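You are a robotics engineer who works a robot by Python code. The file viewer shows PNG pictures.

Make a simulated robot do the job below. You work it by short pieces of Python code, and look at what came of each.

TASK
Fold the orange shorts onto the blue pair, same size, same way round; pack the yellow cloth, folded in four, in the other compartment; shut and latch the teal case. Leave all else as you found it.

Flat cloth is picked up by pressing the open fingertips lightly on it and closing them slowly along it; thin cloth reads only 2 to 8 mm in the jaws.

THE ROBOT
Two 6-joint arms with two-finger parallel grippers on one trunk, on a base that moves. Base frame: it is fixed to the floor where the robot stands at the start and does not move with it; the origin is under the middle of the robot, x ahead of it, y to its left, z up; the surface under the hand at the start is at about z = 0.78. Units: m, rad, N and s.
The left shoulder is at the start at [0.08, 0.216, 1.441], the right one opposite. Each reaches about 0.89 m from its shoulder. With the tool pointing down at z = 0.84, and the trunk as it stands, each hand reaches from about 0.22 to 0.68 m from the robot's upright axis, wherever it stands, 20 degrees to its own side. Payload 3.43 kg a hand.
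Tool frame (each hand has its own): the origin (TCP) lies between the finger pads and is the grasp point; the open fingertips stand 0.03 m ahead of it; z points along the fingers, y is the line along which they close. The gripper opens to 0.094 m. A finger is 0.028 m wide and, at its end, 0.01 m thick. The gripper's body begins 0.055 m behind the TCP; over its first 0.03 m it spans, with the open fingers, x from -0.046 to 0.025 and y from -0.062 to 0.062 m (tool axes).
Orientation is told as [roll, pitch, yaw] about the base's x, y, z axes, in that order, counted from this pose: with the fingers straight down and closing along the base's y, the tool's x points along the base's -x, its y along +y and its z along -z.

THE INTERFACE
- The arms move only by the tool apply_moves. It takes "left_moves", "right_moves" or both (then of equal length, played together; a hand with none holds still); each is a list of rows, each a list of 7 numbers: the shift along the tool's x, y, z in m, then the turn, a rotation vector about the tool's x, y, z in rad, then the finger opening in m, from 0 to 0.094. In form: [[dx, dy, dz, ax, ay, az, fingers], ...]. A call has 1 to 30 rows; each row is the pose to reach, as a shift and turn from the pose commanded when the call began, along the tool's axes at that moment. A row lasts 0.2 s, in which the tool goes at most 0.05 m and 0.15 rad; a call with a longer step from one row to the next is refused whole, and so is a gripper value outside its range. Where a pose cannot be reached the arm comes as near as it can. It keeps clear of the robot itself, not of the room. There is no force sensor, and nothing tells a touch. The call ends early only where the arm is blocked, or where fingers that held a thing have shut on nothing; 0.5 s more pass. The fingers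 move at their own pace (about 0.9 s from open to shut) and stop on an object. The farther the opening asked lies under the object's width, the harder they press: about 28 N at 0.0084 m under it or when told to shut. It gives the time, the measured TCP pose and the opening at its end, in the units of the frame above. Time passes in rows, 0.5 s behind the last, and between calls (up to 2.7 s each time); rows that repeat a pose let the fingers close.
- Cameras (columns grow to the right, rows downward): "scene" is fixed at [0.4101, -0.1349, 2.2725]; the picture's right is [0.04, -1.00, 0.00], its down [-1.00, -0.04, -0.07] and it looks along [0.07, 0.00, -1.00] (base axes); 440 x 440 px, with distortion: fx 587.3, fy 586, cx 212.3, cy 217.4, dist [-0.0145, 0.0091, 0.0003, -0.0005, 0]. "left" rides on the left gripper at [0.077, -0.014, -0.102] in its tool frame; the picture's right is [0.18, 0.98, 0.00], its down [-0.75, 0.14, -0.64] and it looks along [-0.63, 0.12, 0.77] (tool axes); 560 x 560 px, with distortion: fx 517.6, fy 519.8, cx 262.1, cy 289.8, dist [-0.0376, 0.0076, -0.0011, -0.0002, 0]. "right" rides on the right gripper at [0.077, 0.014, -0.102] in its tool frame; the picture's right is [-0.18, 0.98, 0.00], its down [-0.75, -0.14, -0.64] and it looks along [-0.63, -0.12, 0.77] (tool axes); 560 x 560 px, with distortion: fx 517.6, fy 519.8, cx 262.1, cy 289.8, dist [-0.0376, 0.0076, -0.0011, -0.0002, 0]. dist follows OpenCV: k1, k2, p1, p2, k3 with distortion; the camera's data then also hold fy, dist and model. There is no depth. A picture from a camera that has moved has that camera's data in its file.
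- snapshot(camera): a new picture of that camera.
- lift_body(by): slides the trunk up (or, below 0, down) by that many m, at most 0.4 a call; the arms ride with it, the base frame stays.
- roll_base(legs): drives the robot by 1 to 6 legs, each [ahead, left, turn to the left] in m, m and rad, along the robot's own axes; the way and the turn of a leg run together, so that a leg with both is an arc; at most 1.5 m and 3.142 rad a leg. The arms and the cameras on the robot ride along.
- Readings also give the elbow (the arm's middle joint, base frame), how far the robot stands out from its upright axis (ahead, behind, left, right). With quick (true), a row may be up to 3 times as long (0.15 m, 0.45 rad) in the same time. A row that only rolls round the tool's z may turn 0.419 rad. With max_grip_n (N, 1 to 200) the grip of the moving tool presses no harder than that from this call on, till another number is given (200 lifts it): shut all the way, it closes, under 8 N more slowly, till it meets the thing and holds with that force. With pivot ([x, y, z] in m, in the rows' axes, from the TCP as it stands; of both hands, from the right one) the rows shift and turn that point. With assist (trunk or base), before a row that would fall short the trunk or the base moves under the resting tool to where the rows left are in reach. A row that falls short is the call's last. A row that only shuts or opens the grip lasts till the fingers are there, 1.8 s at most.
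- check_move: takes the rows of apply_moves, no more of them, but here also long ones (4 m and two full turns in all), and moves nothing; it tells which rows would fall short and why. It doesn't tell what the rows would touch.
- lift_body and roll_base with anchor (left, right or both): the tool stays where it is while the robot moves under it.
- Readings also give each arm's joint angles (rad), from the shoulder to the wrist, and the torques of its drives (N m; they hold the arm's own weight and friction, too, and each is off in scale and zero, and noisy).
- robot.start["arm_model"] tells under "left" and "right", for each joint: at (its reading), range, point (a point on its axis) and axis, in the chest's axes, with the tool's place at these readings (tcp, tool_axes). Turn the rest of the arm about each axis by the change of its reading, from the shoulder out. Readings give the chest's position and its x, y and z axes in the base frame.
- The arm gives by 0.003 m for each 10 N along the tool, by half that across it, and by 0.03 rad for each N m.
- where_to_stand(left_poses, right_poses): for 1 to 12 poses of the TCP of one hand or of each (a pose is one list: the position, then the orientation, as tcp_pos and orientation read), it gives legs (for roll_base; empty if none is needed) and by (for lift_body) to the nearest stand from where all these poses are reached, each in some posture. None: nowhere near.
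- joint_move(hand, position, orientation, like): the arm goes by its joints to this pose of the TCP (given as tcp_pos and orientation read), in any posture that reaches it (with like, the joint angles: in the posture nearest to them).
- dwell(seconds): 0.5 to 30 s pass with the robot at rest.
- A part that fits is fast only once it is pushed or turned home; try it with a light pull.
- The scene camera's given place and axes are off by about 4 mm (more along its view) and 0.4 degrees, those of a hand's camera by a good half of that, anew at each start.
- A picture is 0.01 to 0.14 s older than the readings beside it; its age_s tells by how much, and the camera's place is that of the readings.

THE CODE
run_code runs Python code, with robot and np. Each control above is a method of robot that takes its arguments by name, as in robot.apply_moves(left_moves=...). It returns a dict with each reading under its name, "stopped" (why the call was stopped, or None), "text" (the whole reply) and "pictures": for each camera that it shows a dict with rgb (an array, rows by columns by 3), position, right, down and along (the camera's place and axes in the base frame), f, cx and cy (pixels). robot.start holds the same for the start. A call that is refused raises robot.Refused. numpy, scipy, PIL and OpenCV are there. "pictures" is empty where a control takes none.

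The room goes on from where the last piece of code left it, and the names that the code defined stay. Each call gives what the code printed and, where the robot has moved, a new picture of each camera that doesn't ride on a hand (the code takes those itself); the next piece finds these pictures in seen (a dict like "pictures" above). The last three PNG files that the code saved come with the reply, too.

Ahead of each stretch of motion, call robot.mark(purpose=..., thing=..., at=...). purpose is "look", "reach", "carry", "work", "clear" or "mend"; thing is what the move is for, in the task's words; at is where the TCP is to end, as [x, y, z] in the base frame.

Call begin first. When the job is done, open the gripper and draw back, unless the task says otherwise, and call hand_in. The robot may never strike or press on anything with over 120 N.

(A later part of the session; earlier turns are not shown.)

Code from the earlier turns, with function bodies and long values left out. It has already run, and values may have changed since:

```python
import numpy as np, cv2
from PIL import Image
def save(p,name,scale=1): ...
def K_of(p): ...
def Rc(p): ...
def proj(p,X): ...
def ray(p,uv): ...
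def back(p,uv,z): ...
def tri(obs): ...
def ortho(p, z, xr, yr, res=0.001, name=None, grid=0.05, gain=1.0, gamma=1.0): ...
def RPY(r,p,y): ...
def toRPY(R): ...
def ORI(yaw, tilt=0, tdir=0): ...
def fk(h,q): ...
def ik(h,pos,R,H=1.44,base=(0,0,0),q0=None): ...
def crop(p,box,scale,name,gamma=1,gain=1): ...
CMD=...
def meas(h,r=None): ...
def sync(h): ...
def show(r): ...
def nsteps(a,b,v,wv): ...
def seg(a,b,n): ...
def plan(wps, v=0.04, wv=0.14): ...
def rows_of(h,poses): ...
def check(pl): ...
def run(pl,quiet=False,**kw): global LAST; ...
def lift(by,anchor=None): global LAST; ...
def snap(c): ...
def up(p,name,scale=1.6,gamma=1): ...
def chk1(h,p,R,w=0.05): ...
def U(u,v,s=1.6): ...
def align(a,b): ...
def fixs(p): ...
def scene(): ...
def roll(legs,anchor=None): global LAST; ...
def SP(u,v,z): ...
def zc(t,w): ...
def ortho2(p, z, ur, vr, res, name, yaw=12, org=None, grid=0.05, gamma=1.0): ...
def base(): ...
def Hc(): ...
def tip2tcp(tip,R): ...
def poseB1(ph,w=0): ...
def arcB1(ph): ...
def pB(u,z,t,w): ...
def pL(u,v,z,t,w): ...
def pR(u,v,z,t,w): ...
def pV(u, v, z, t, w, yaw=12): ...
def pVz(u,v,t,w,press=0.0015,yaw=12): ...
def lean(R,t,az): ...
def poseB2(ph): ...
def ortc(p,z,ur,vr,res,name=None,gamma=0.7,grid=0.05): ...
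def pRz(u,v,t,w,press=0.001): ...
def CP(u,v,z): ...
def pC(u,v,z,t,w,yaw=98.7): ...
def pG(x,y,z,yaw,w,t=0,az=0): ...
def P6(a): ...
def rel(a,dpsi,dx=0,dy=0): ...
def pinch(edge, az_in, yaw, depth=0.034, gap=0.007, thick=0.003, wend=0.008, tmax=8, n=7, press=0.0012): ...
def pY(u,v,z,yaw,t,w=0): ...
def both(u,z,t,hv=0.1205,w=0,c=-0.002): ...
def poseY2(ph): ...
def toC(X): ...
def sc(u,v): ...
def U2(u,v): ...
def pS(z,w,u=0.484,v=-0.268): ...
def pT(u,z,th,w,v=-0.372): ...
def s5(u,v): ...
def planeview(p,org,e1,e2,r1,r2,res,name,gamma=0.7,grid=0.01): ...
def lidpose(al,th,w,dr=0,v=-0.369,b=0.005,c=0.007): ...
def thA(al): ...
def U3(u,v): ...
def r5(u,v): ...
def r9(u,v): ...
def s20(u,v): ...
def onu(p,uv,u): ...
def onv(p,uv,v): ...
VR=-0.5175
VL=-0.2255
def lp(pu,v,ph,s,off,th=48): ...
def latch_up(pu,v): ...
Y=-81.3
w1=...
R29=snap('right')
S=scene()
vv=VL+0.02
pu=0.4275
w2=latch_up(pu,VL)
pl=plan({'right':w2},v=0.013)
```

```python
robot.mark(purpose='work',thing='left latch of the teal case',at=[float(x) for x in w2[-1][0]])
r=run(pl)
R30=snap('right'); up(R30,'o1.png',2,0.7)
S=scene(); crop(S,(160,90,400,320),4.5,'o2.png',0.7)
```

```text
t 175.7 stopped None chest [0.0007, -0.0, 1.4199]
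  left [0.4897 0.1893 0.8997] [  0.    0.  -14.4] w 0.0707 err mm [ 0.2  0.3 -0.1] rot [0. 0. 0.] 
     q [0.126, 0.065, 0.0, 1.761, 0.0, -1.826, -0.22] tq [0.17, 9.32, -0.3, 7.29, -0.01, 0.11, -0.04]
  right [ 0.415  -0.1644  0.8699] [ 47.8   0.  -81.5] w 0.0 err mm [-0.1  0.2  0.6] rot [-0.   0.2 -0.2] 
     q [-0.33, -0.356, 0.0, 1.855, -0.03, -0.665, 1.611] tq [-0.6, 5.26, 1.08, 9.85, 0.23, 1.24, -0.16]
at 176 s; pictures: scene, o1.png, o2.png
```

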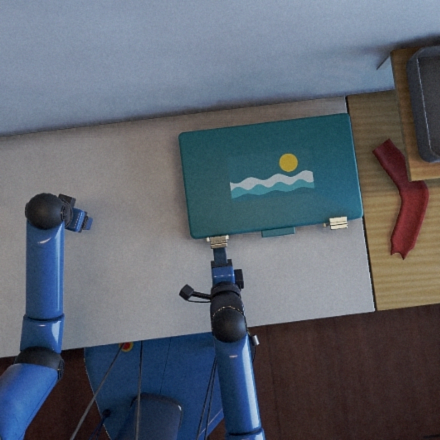

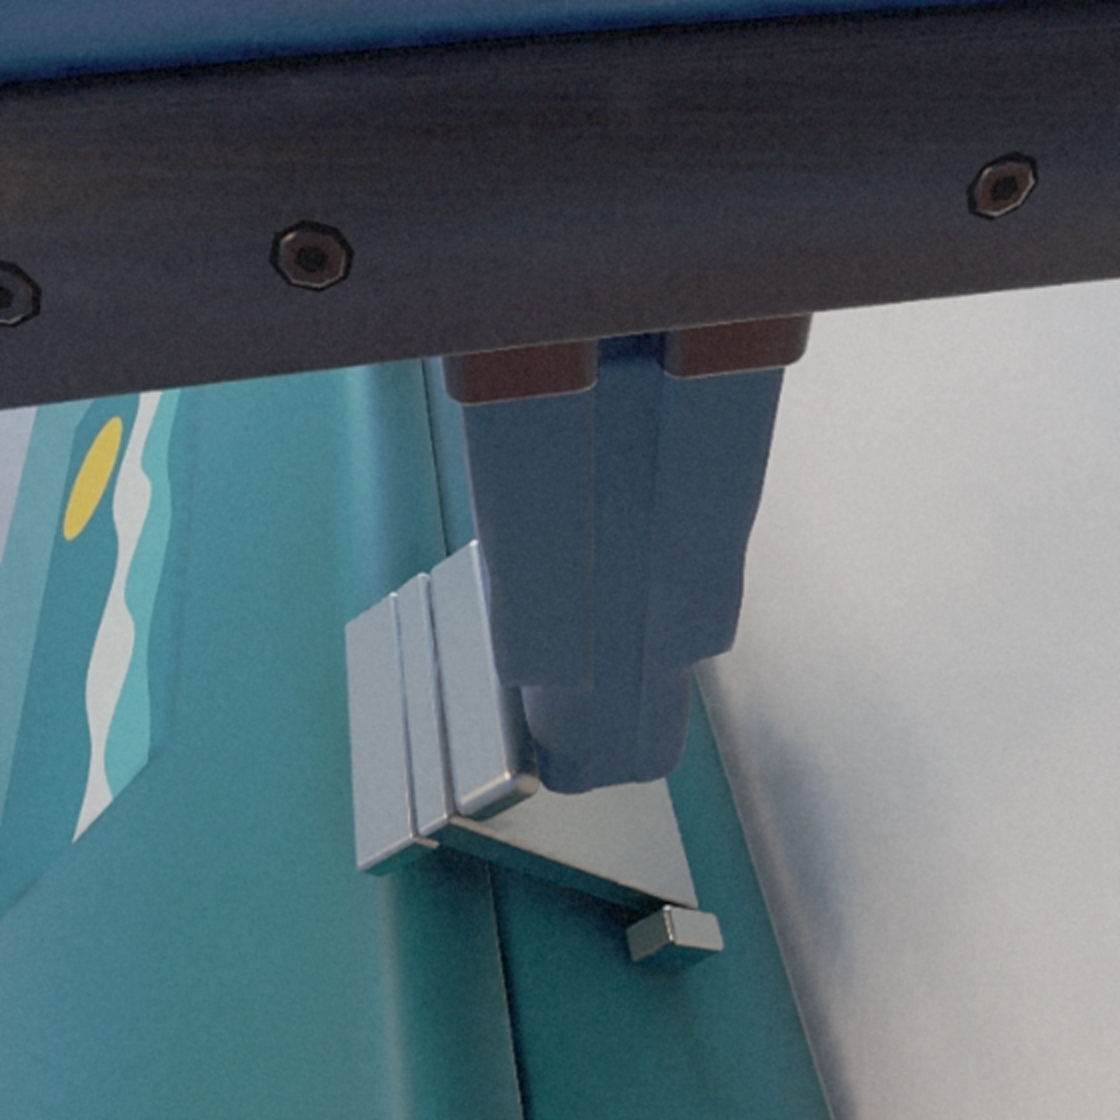

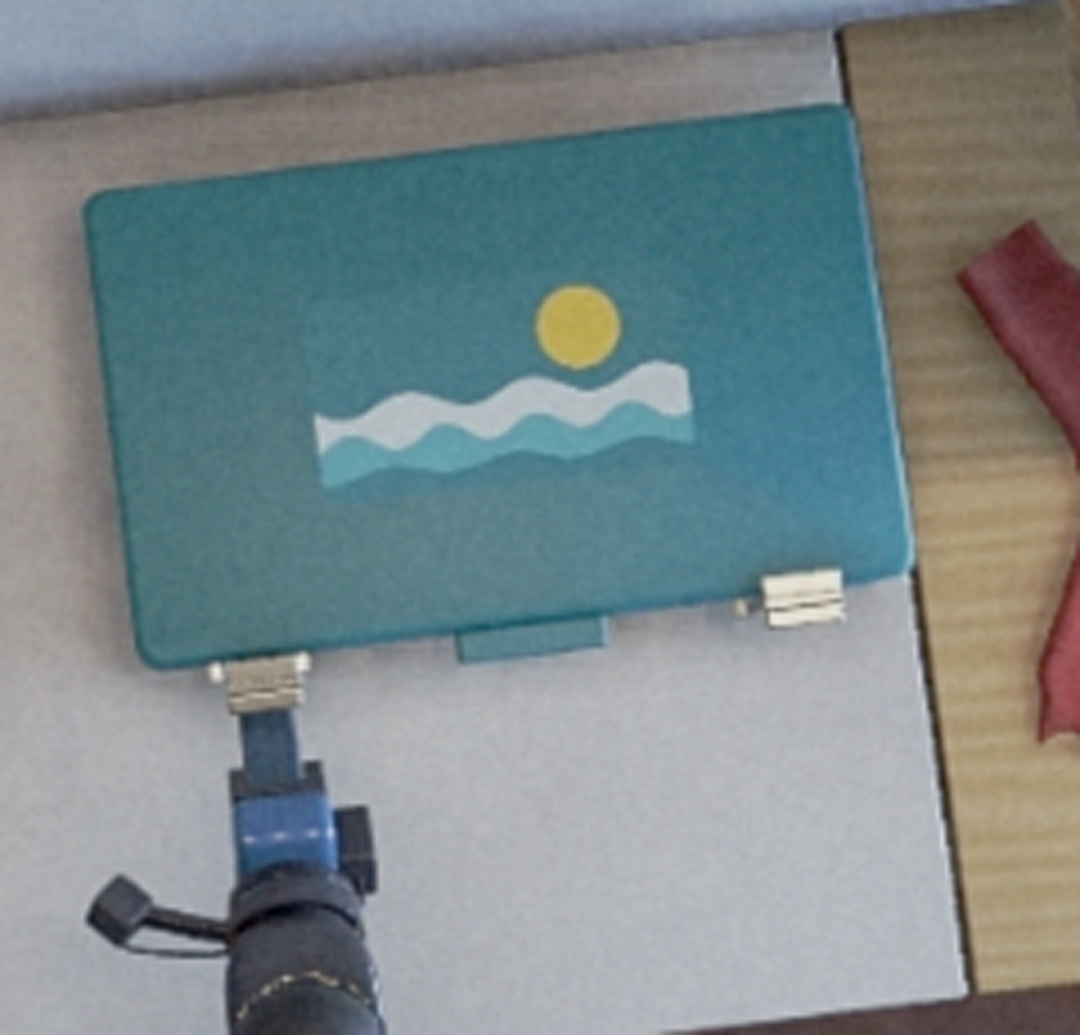

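```python
w3=[lp(pu,VL,82,0.041,0.008),lp(pu,VL,90,0.040,0.007),lp(pu,VL,90,0.040,0.005),lp(pu,VL,90,0.040,0.005)]
pl=plan({'right':w3},v=0.004)
c=check(pl)
if 'every row' in c['text']:
    robot.mark(purpose='work',thing='left latch of the teal case',at=[float(x) for x in w3[-1][0]])
    r=run(pl)
R31=snap('right'); up(R31,'o1.png',2,0.7)
S=scene(); crop(S,(160,90,400,320),4.5,'o2.png',0.7)
```

```text
6 rows: every row is in reach
t 177.1 stopped None chest [-0.0012, -0.0001, 1.42]
  left [0.4885 0.1891 0.9003] [  0.   -0.1 -14.4] w 0.0707 err mm [-1.   0.1  0.5] rot [-0.  -0.1 -0. ] 
     q [0.126, 0.065, 0.0, 1.761, 0.0, -1.826, -0.22] tq [0.21, 9.36, -0.28, 7.35, 0.0, 0.12, -0.04]
  right [ 0.4256 -0.1631  0.872 ] [ 47.8   0.  -81.4] w 0.0 err mm [-4.1 -0.7  0.7] rot [-0.   0.2 -0.1] 
     q [-0.326, -0.325, 0.0, 1.838, -0.023, -0.681, 1.602] tq [-0.1, 9.47, 0.87, 10.66, 0.29, 1.91, -0.18]
at 177 s; pictures: scene, o1.png, o2.png
```

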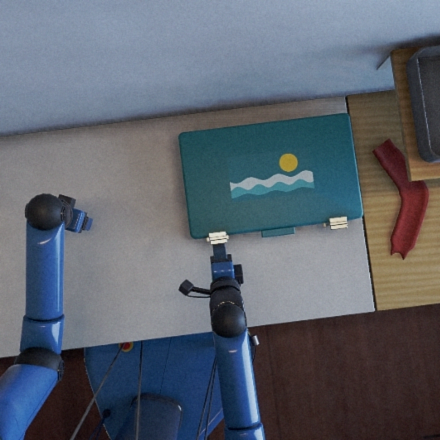

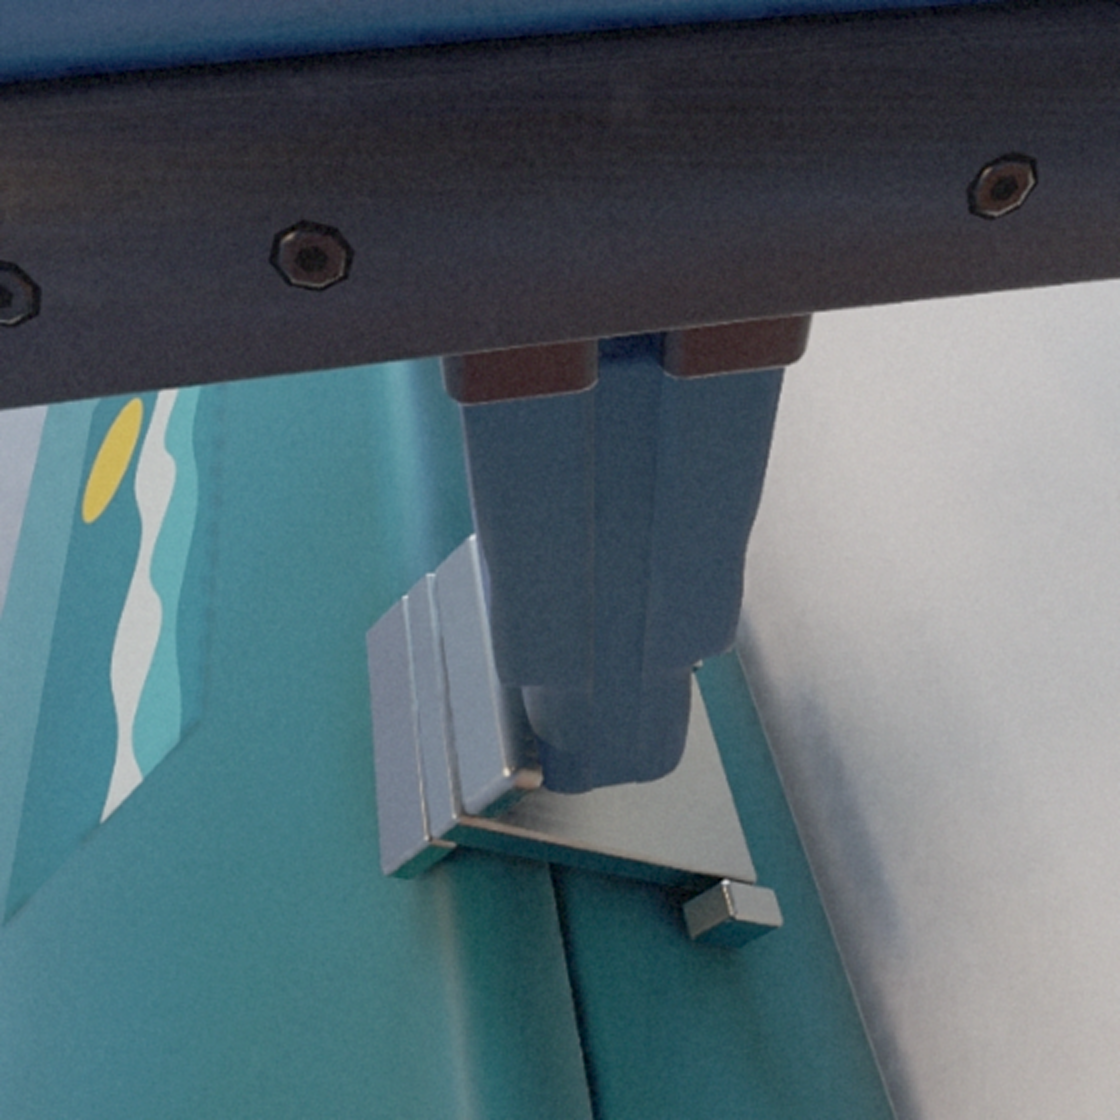

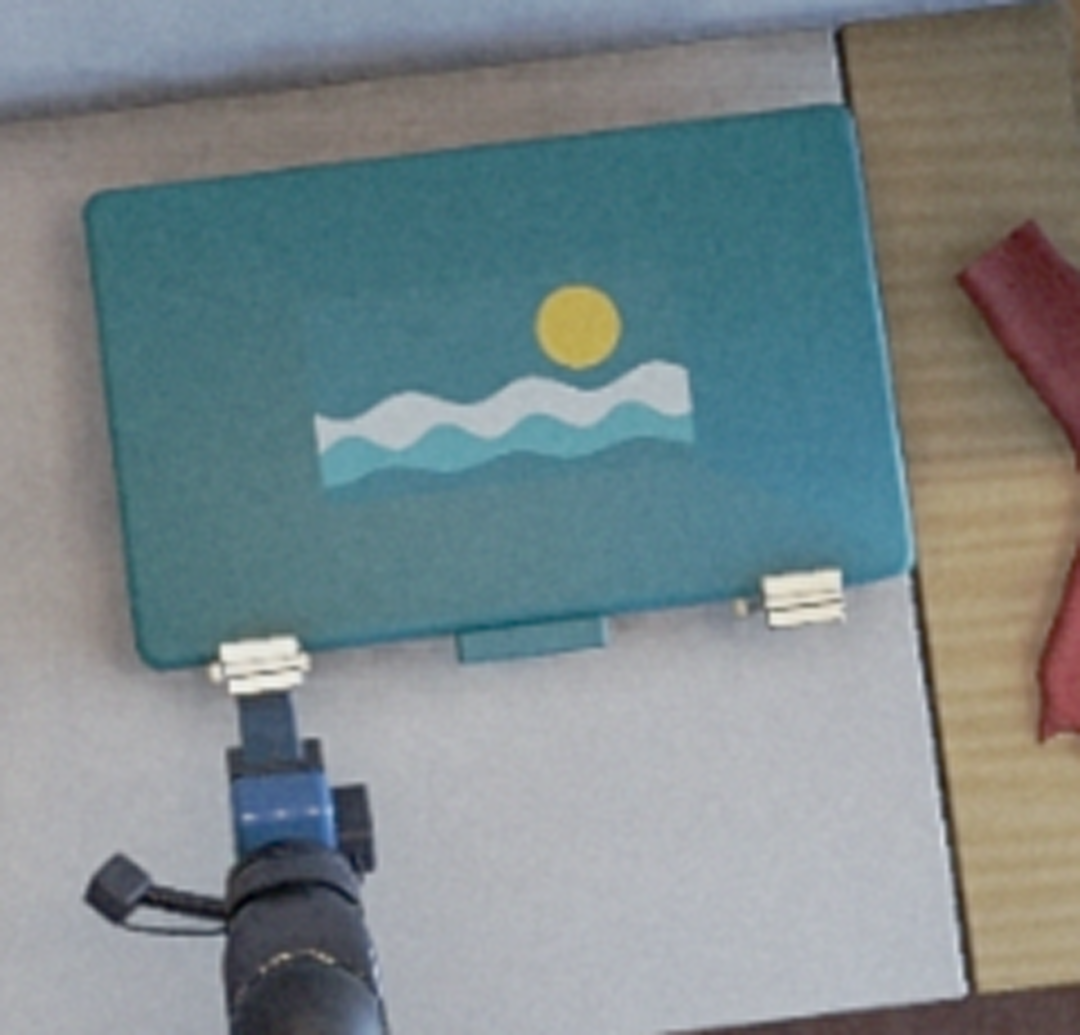

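```python
print(meas('right')[0], CMD['right'][0])
vv=VL+0.018
a=onv(R31,U2(460,817),vv);b=onv(R31,U2(755,880),vv);d=a-b
print(a,b,'angle',np.degrees(np.arctan2(d[2],-d[0])))
print('hook tip',onv(R31,U2(384,875),vv))
w4=[pC(0.392,VL,0.853,48,0,yaw=Y),pC(0.365,VL,0.885,48,0.03,yaw=Y),pC(0.352,VL,0.945,48,0.07,yaw=Y)]
pl=plan({'right':w4},v=0.03);c=check(pl)
```

```text
[ 0.4256 -0.1631  0.872 ] [ 0.4297 -0.1624  0.8713]
[ 0.423  -0.2075  0.8752] [ 0.4236 -0.2075  0.8168] angle 89.45778989387212
hook tip [ 0.4404 -0.2075  0.8749]
7 rows: every row is in reach
at 177 s; pictures: scene
```

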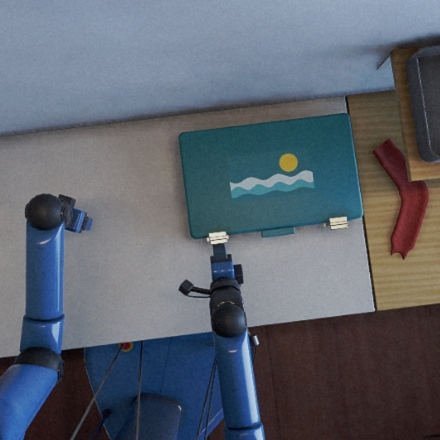

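```python
robot.mark(purpose='clear',thing='teal case',at=[float(x) for x in w4[-1][0]])
r=run(pl)
R32=snap('right'); up(R32,'o1.png',2,0.7)
S=scene(); crop(S,(160,90,400,320),4.5,'o2.png',0.7)
S0=robot.start['pictures']['scene']
im=np.hstack([crop(S0,(0,0,440,440),1.8,None,0.75),crop(S,(0,0,440,440),1.8,None,0.75)])
Image.fromarray(im).save('o3.png')
```

```text
t 179.5 stopped None chest [0.0001, 0.0, 1.4199]
  left [0.4893 0.1893 0.8999] [  0.    0.  -14.4] w 0.0707 err mm [-0.2  0.3  0.1] rot [0. 0. 0.] 
     q [0.126, 0.065, 0.0, 1.761, 0.0, -1.826, -0.22] tq [0.22, 9.25, -0.29, 7.34, 0.02, 0.14, -0.05]
  right [ 0.36   -0.1729  0.9657] [ 48.1   0.  -81.5] w 0.0705 err mm [-0.   0.1  0.6] rot [ 0.  -0.1 -0.2] 
     q [-0.337, -0.536, 0.0, 2.264, -0.031, -0.888, 1.613] tq [0.25, 1.59, 1.09, 10.13, 0.37, 0.98, -0.21]
at 180 s; pictures: scene, o1.png, o2.png, o3.png
```

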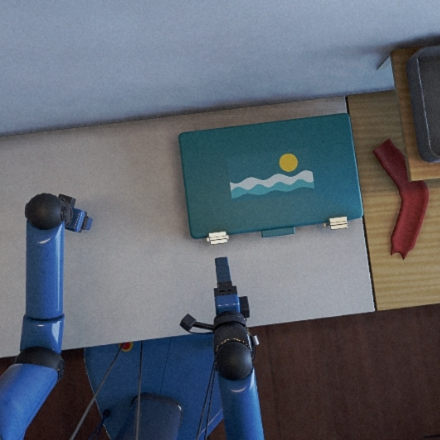

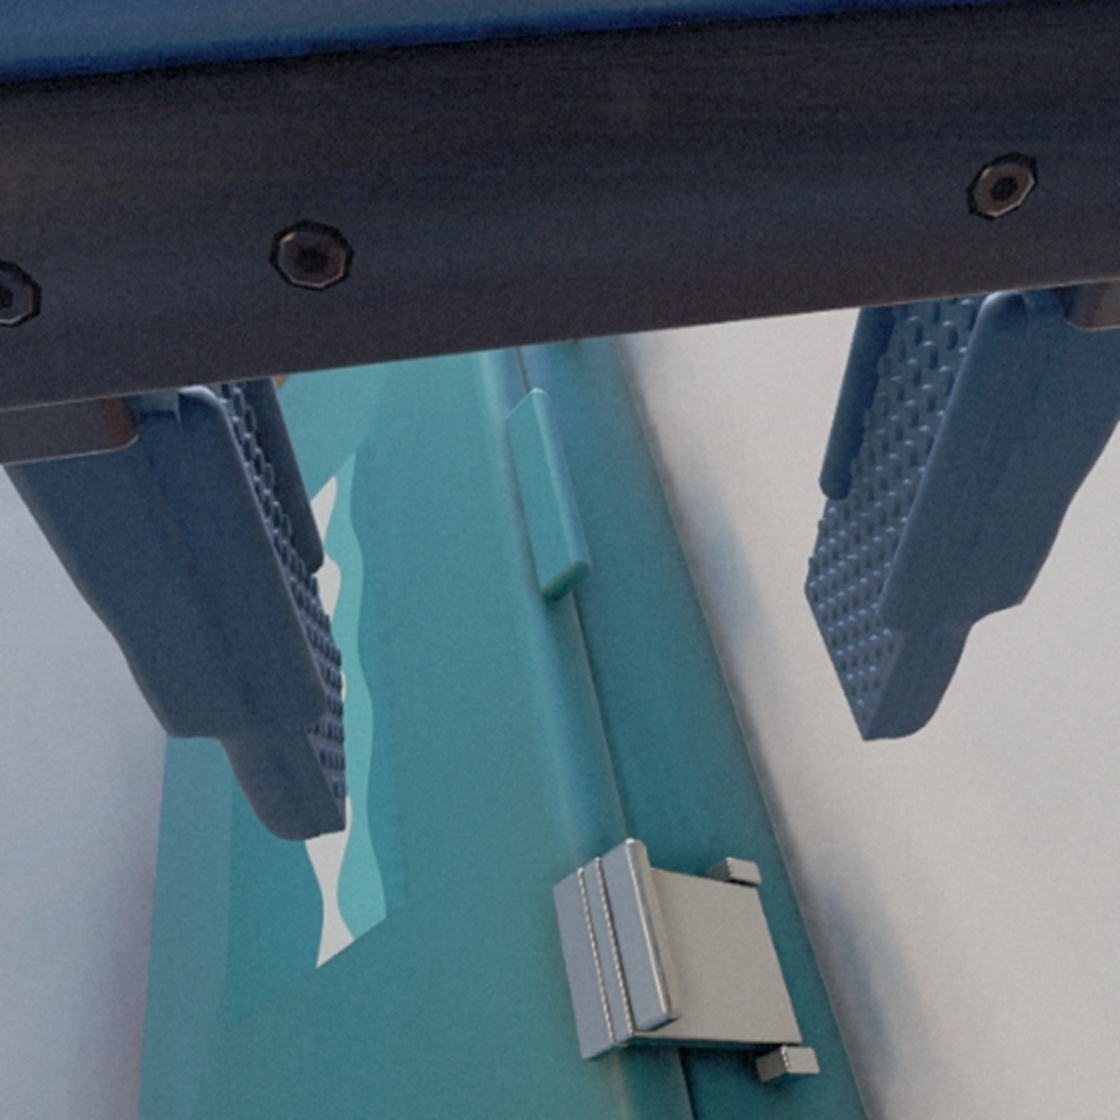

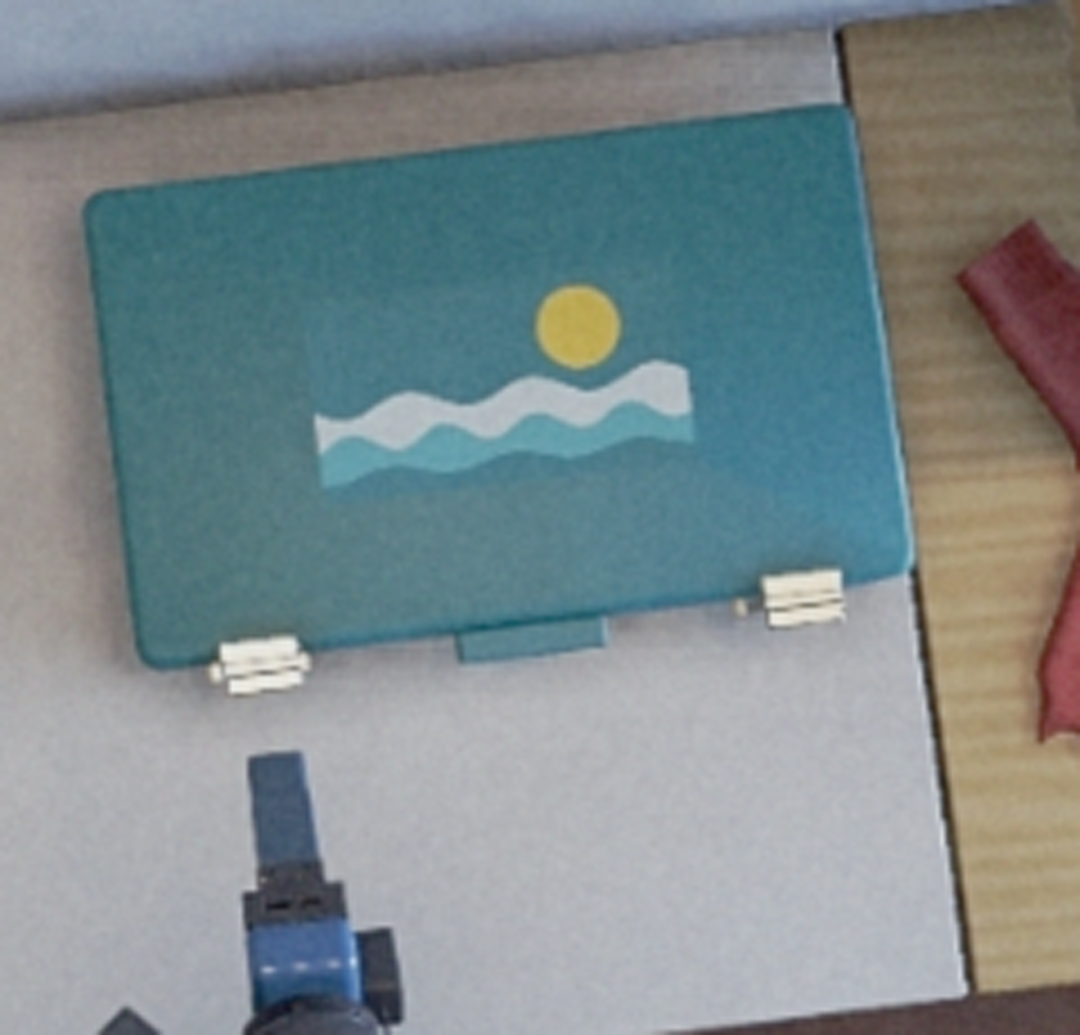

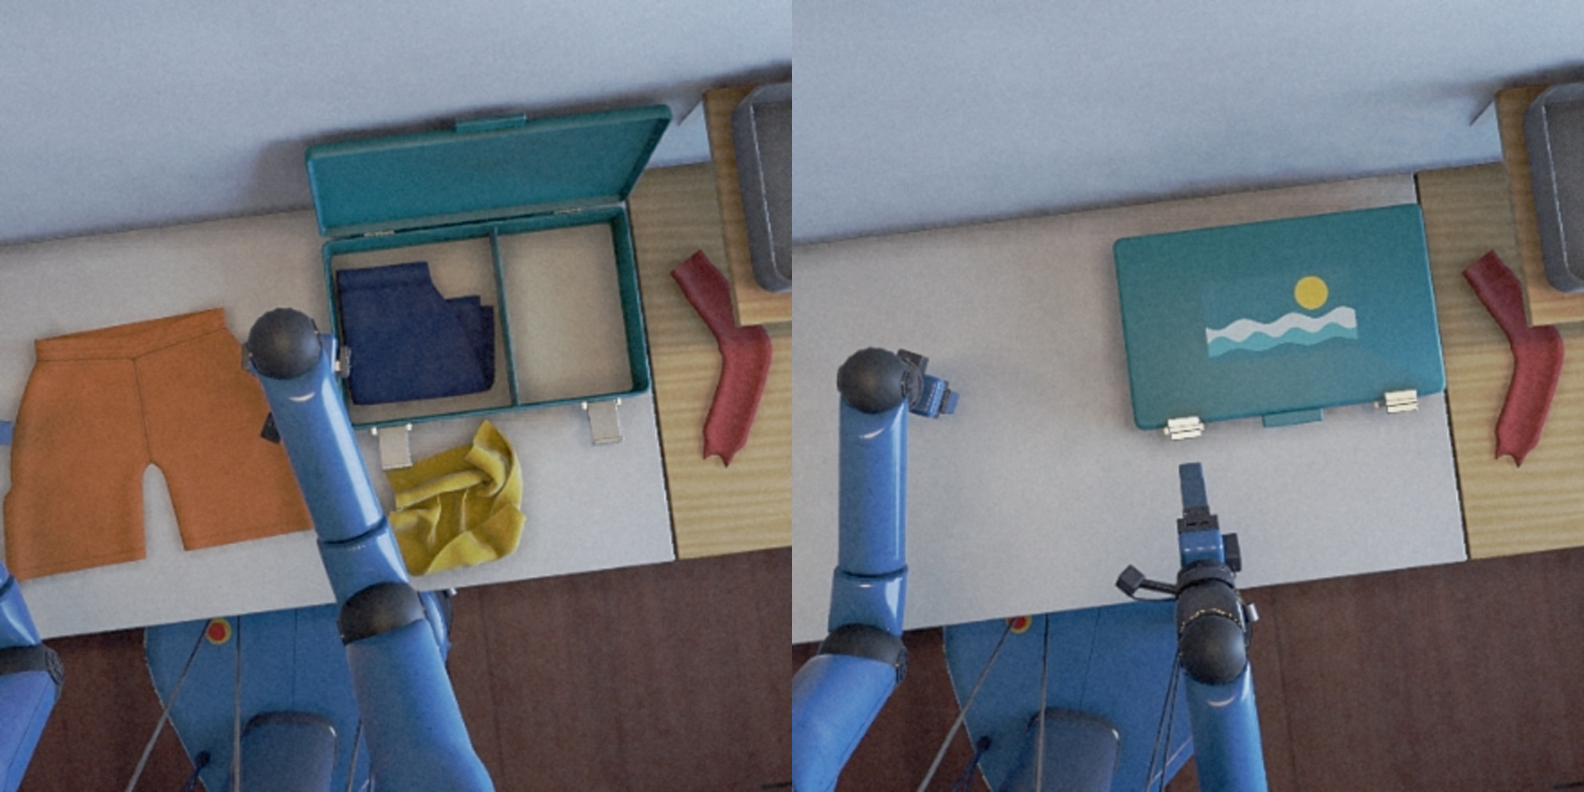

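Request:
hand_in()

```text
Handed in.
```

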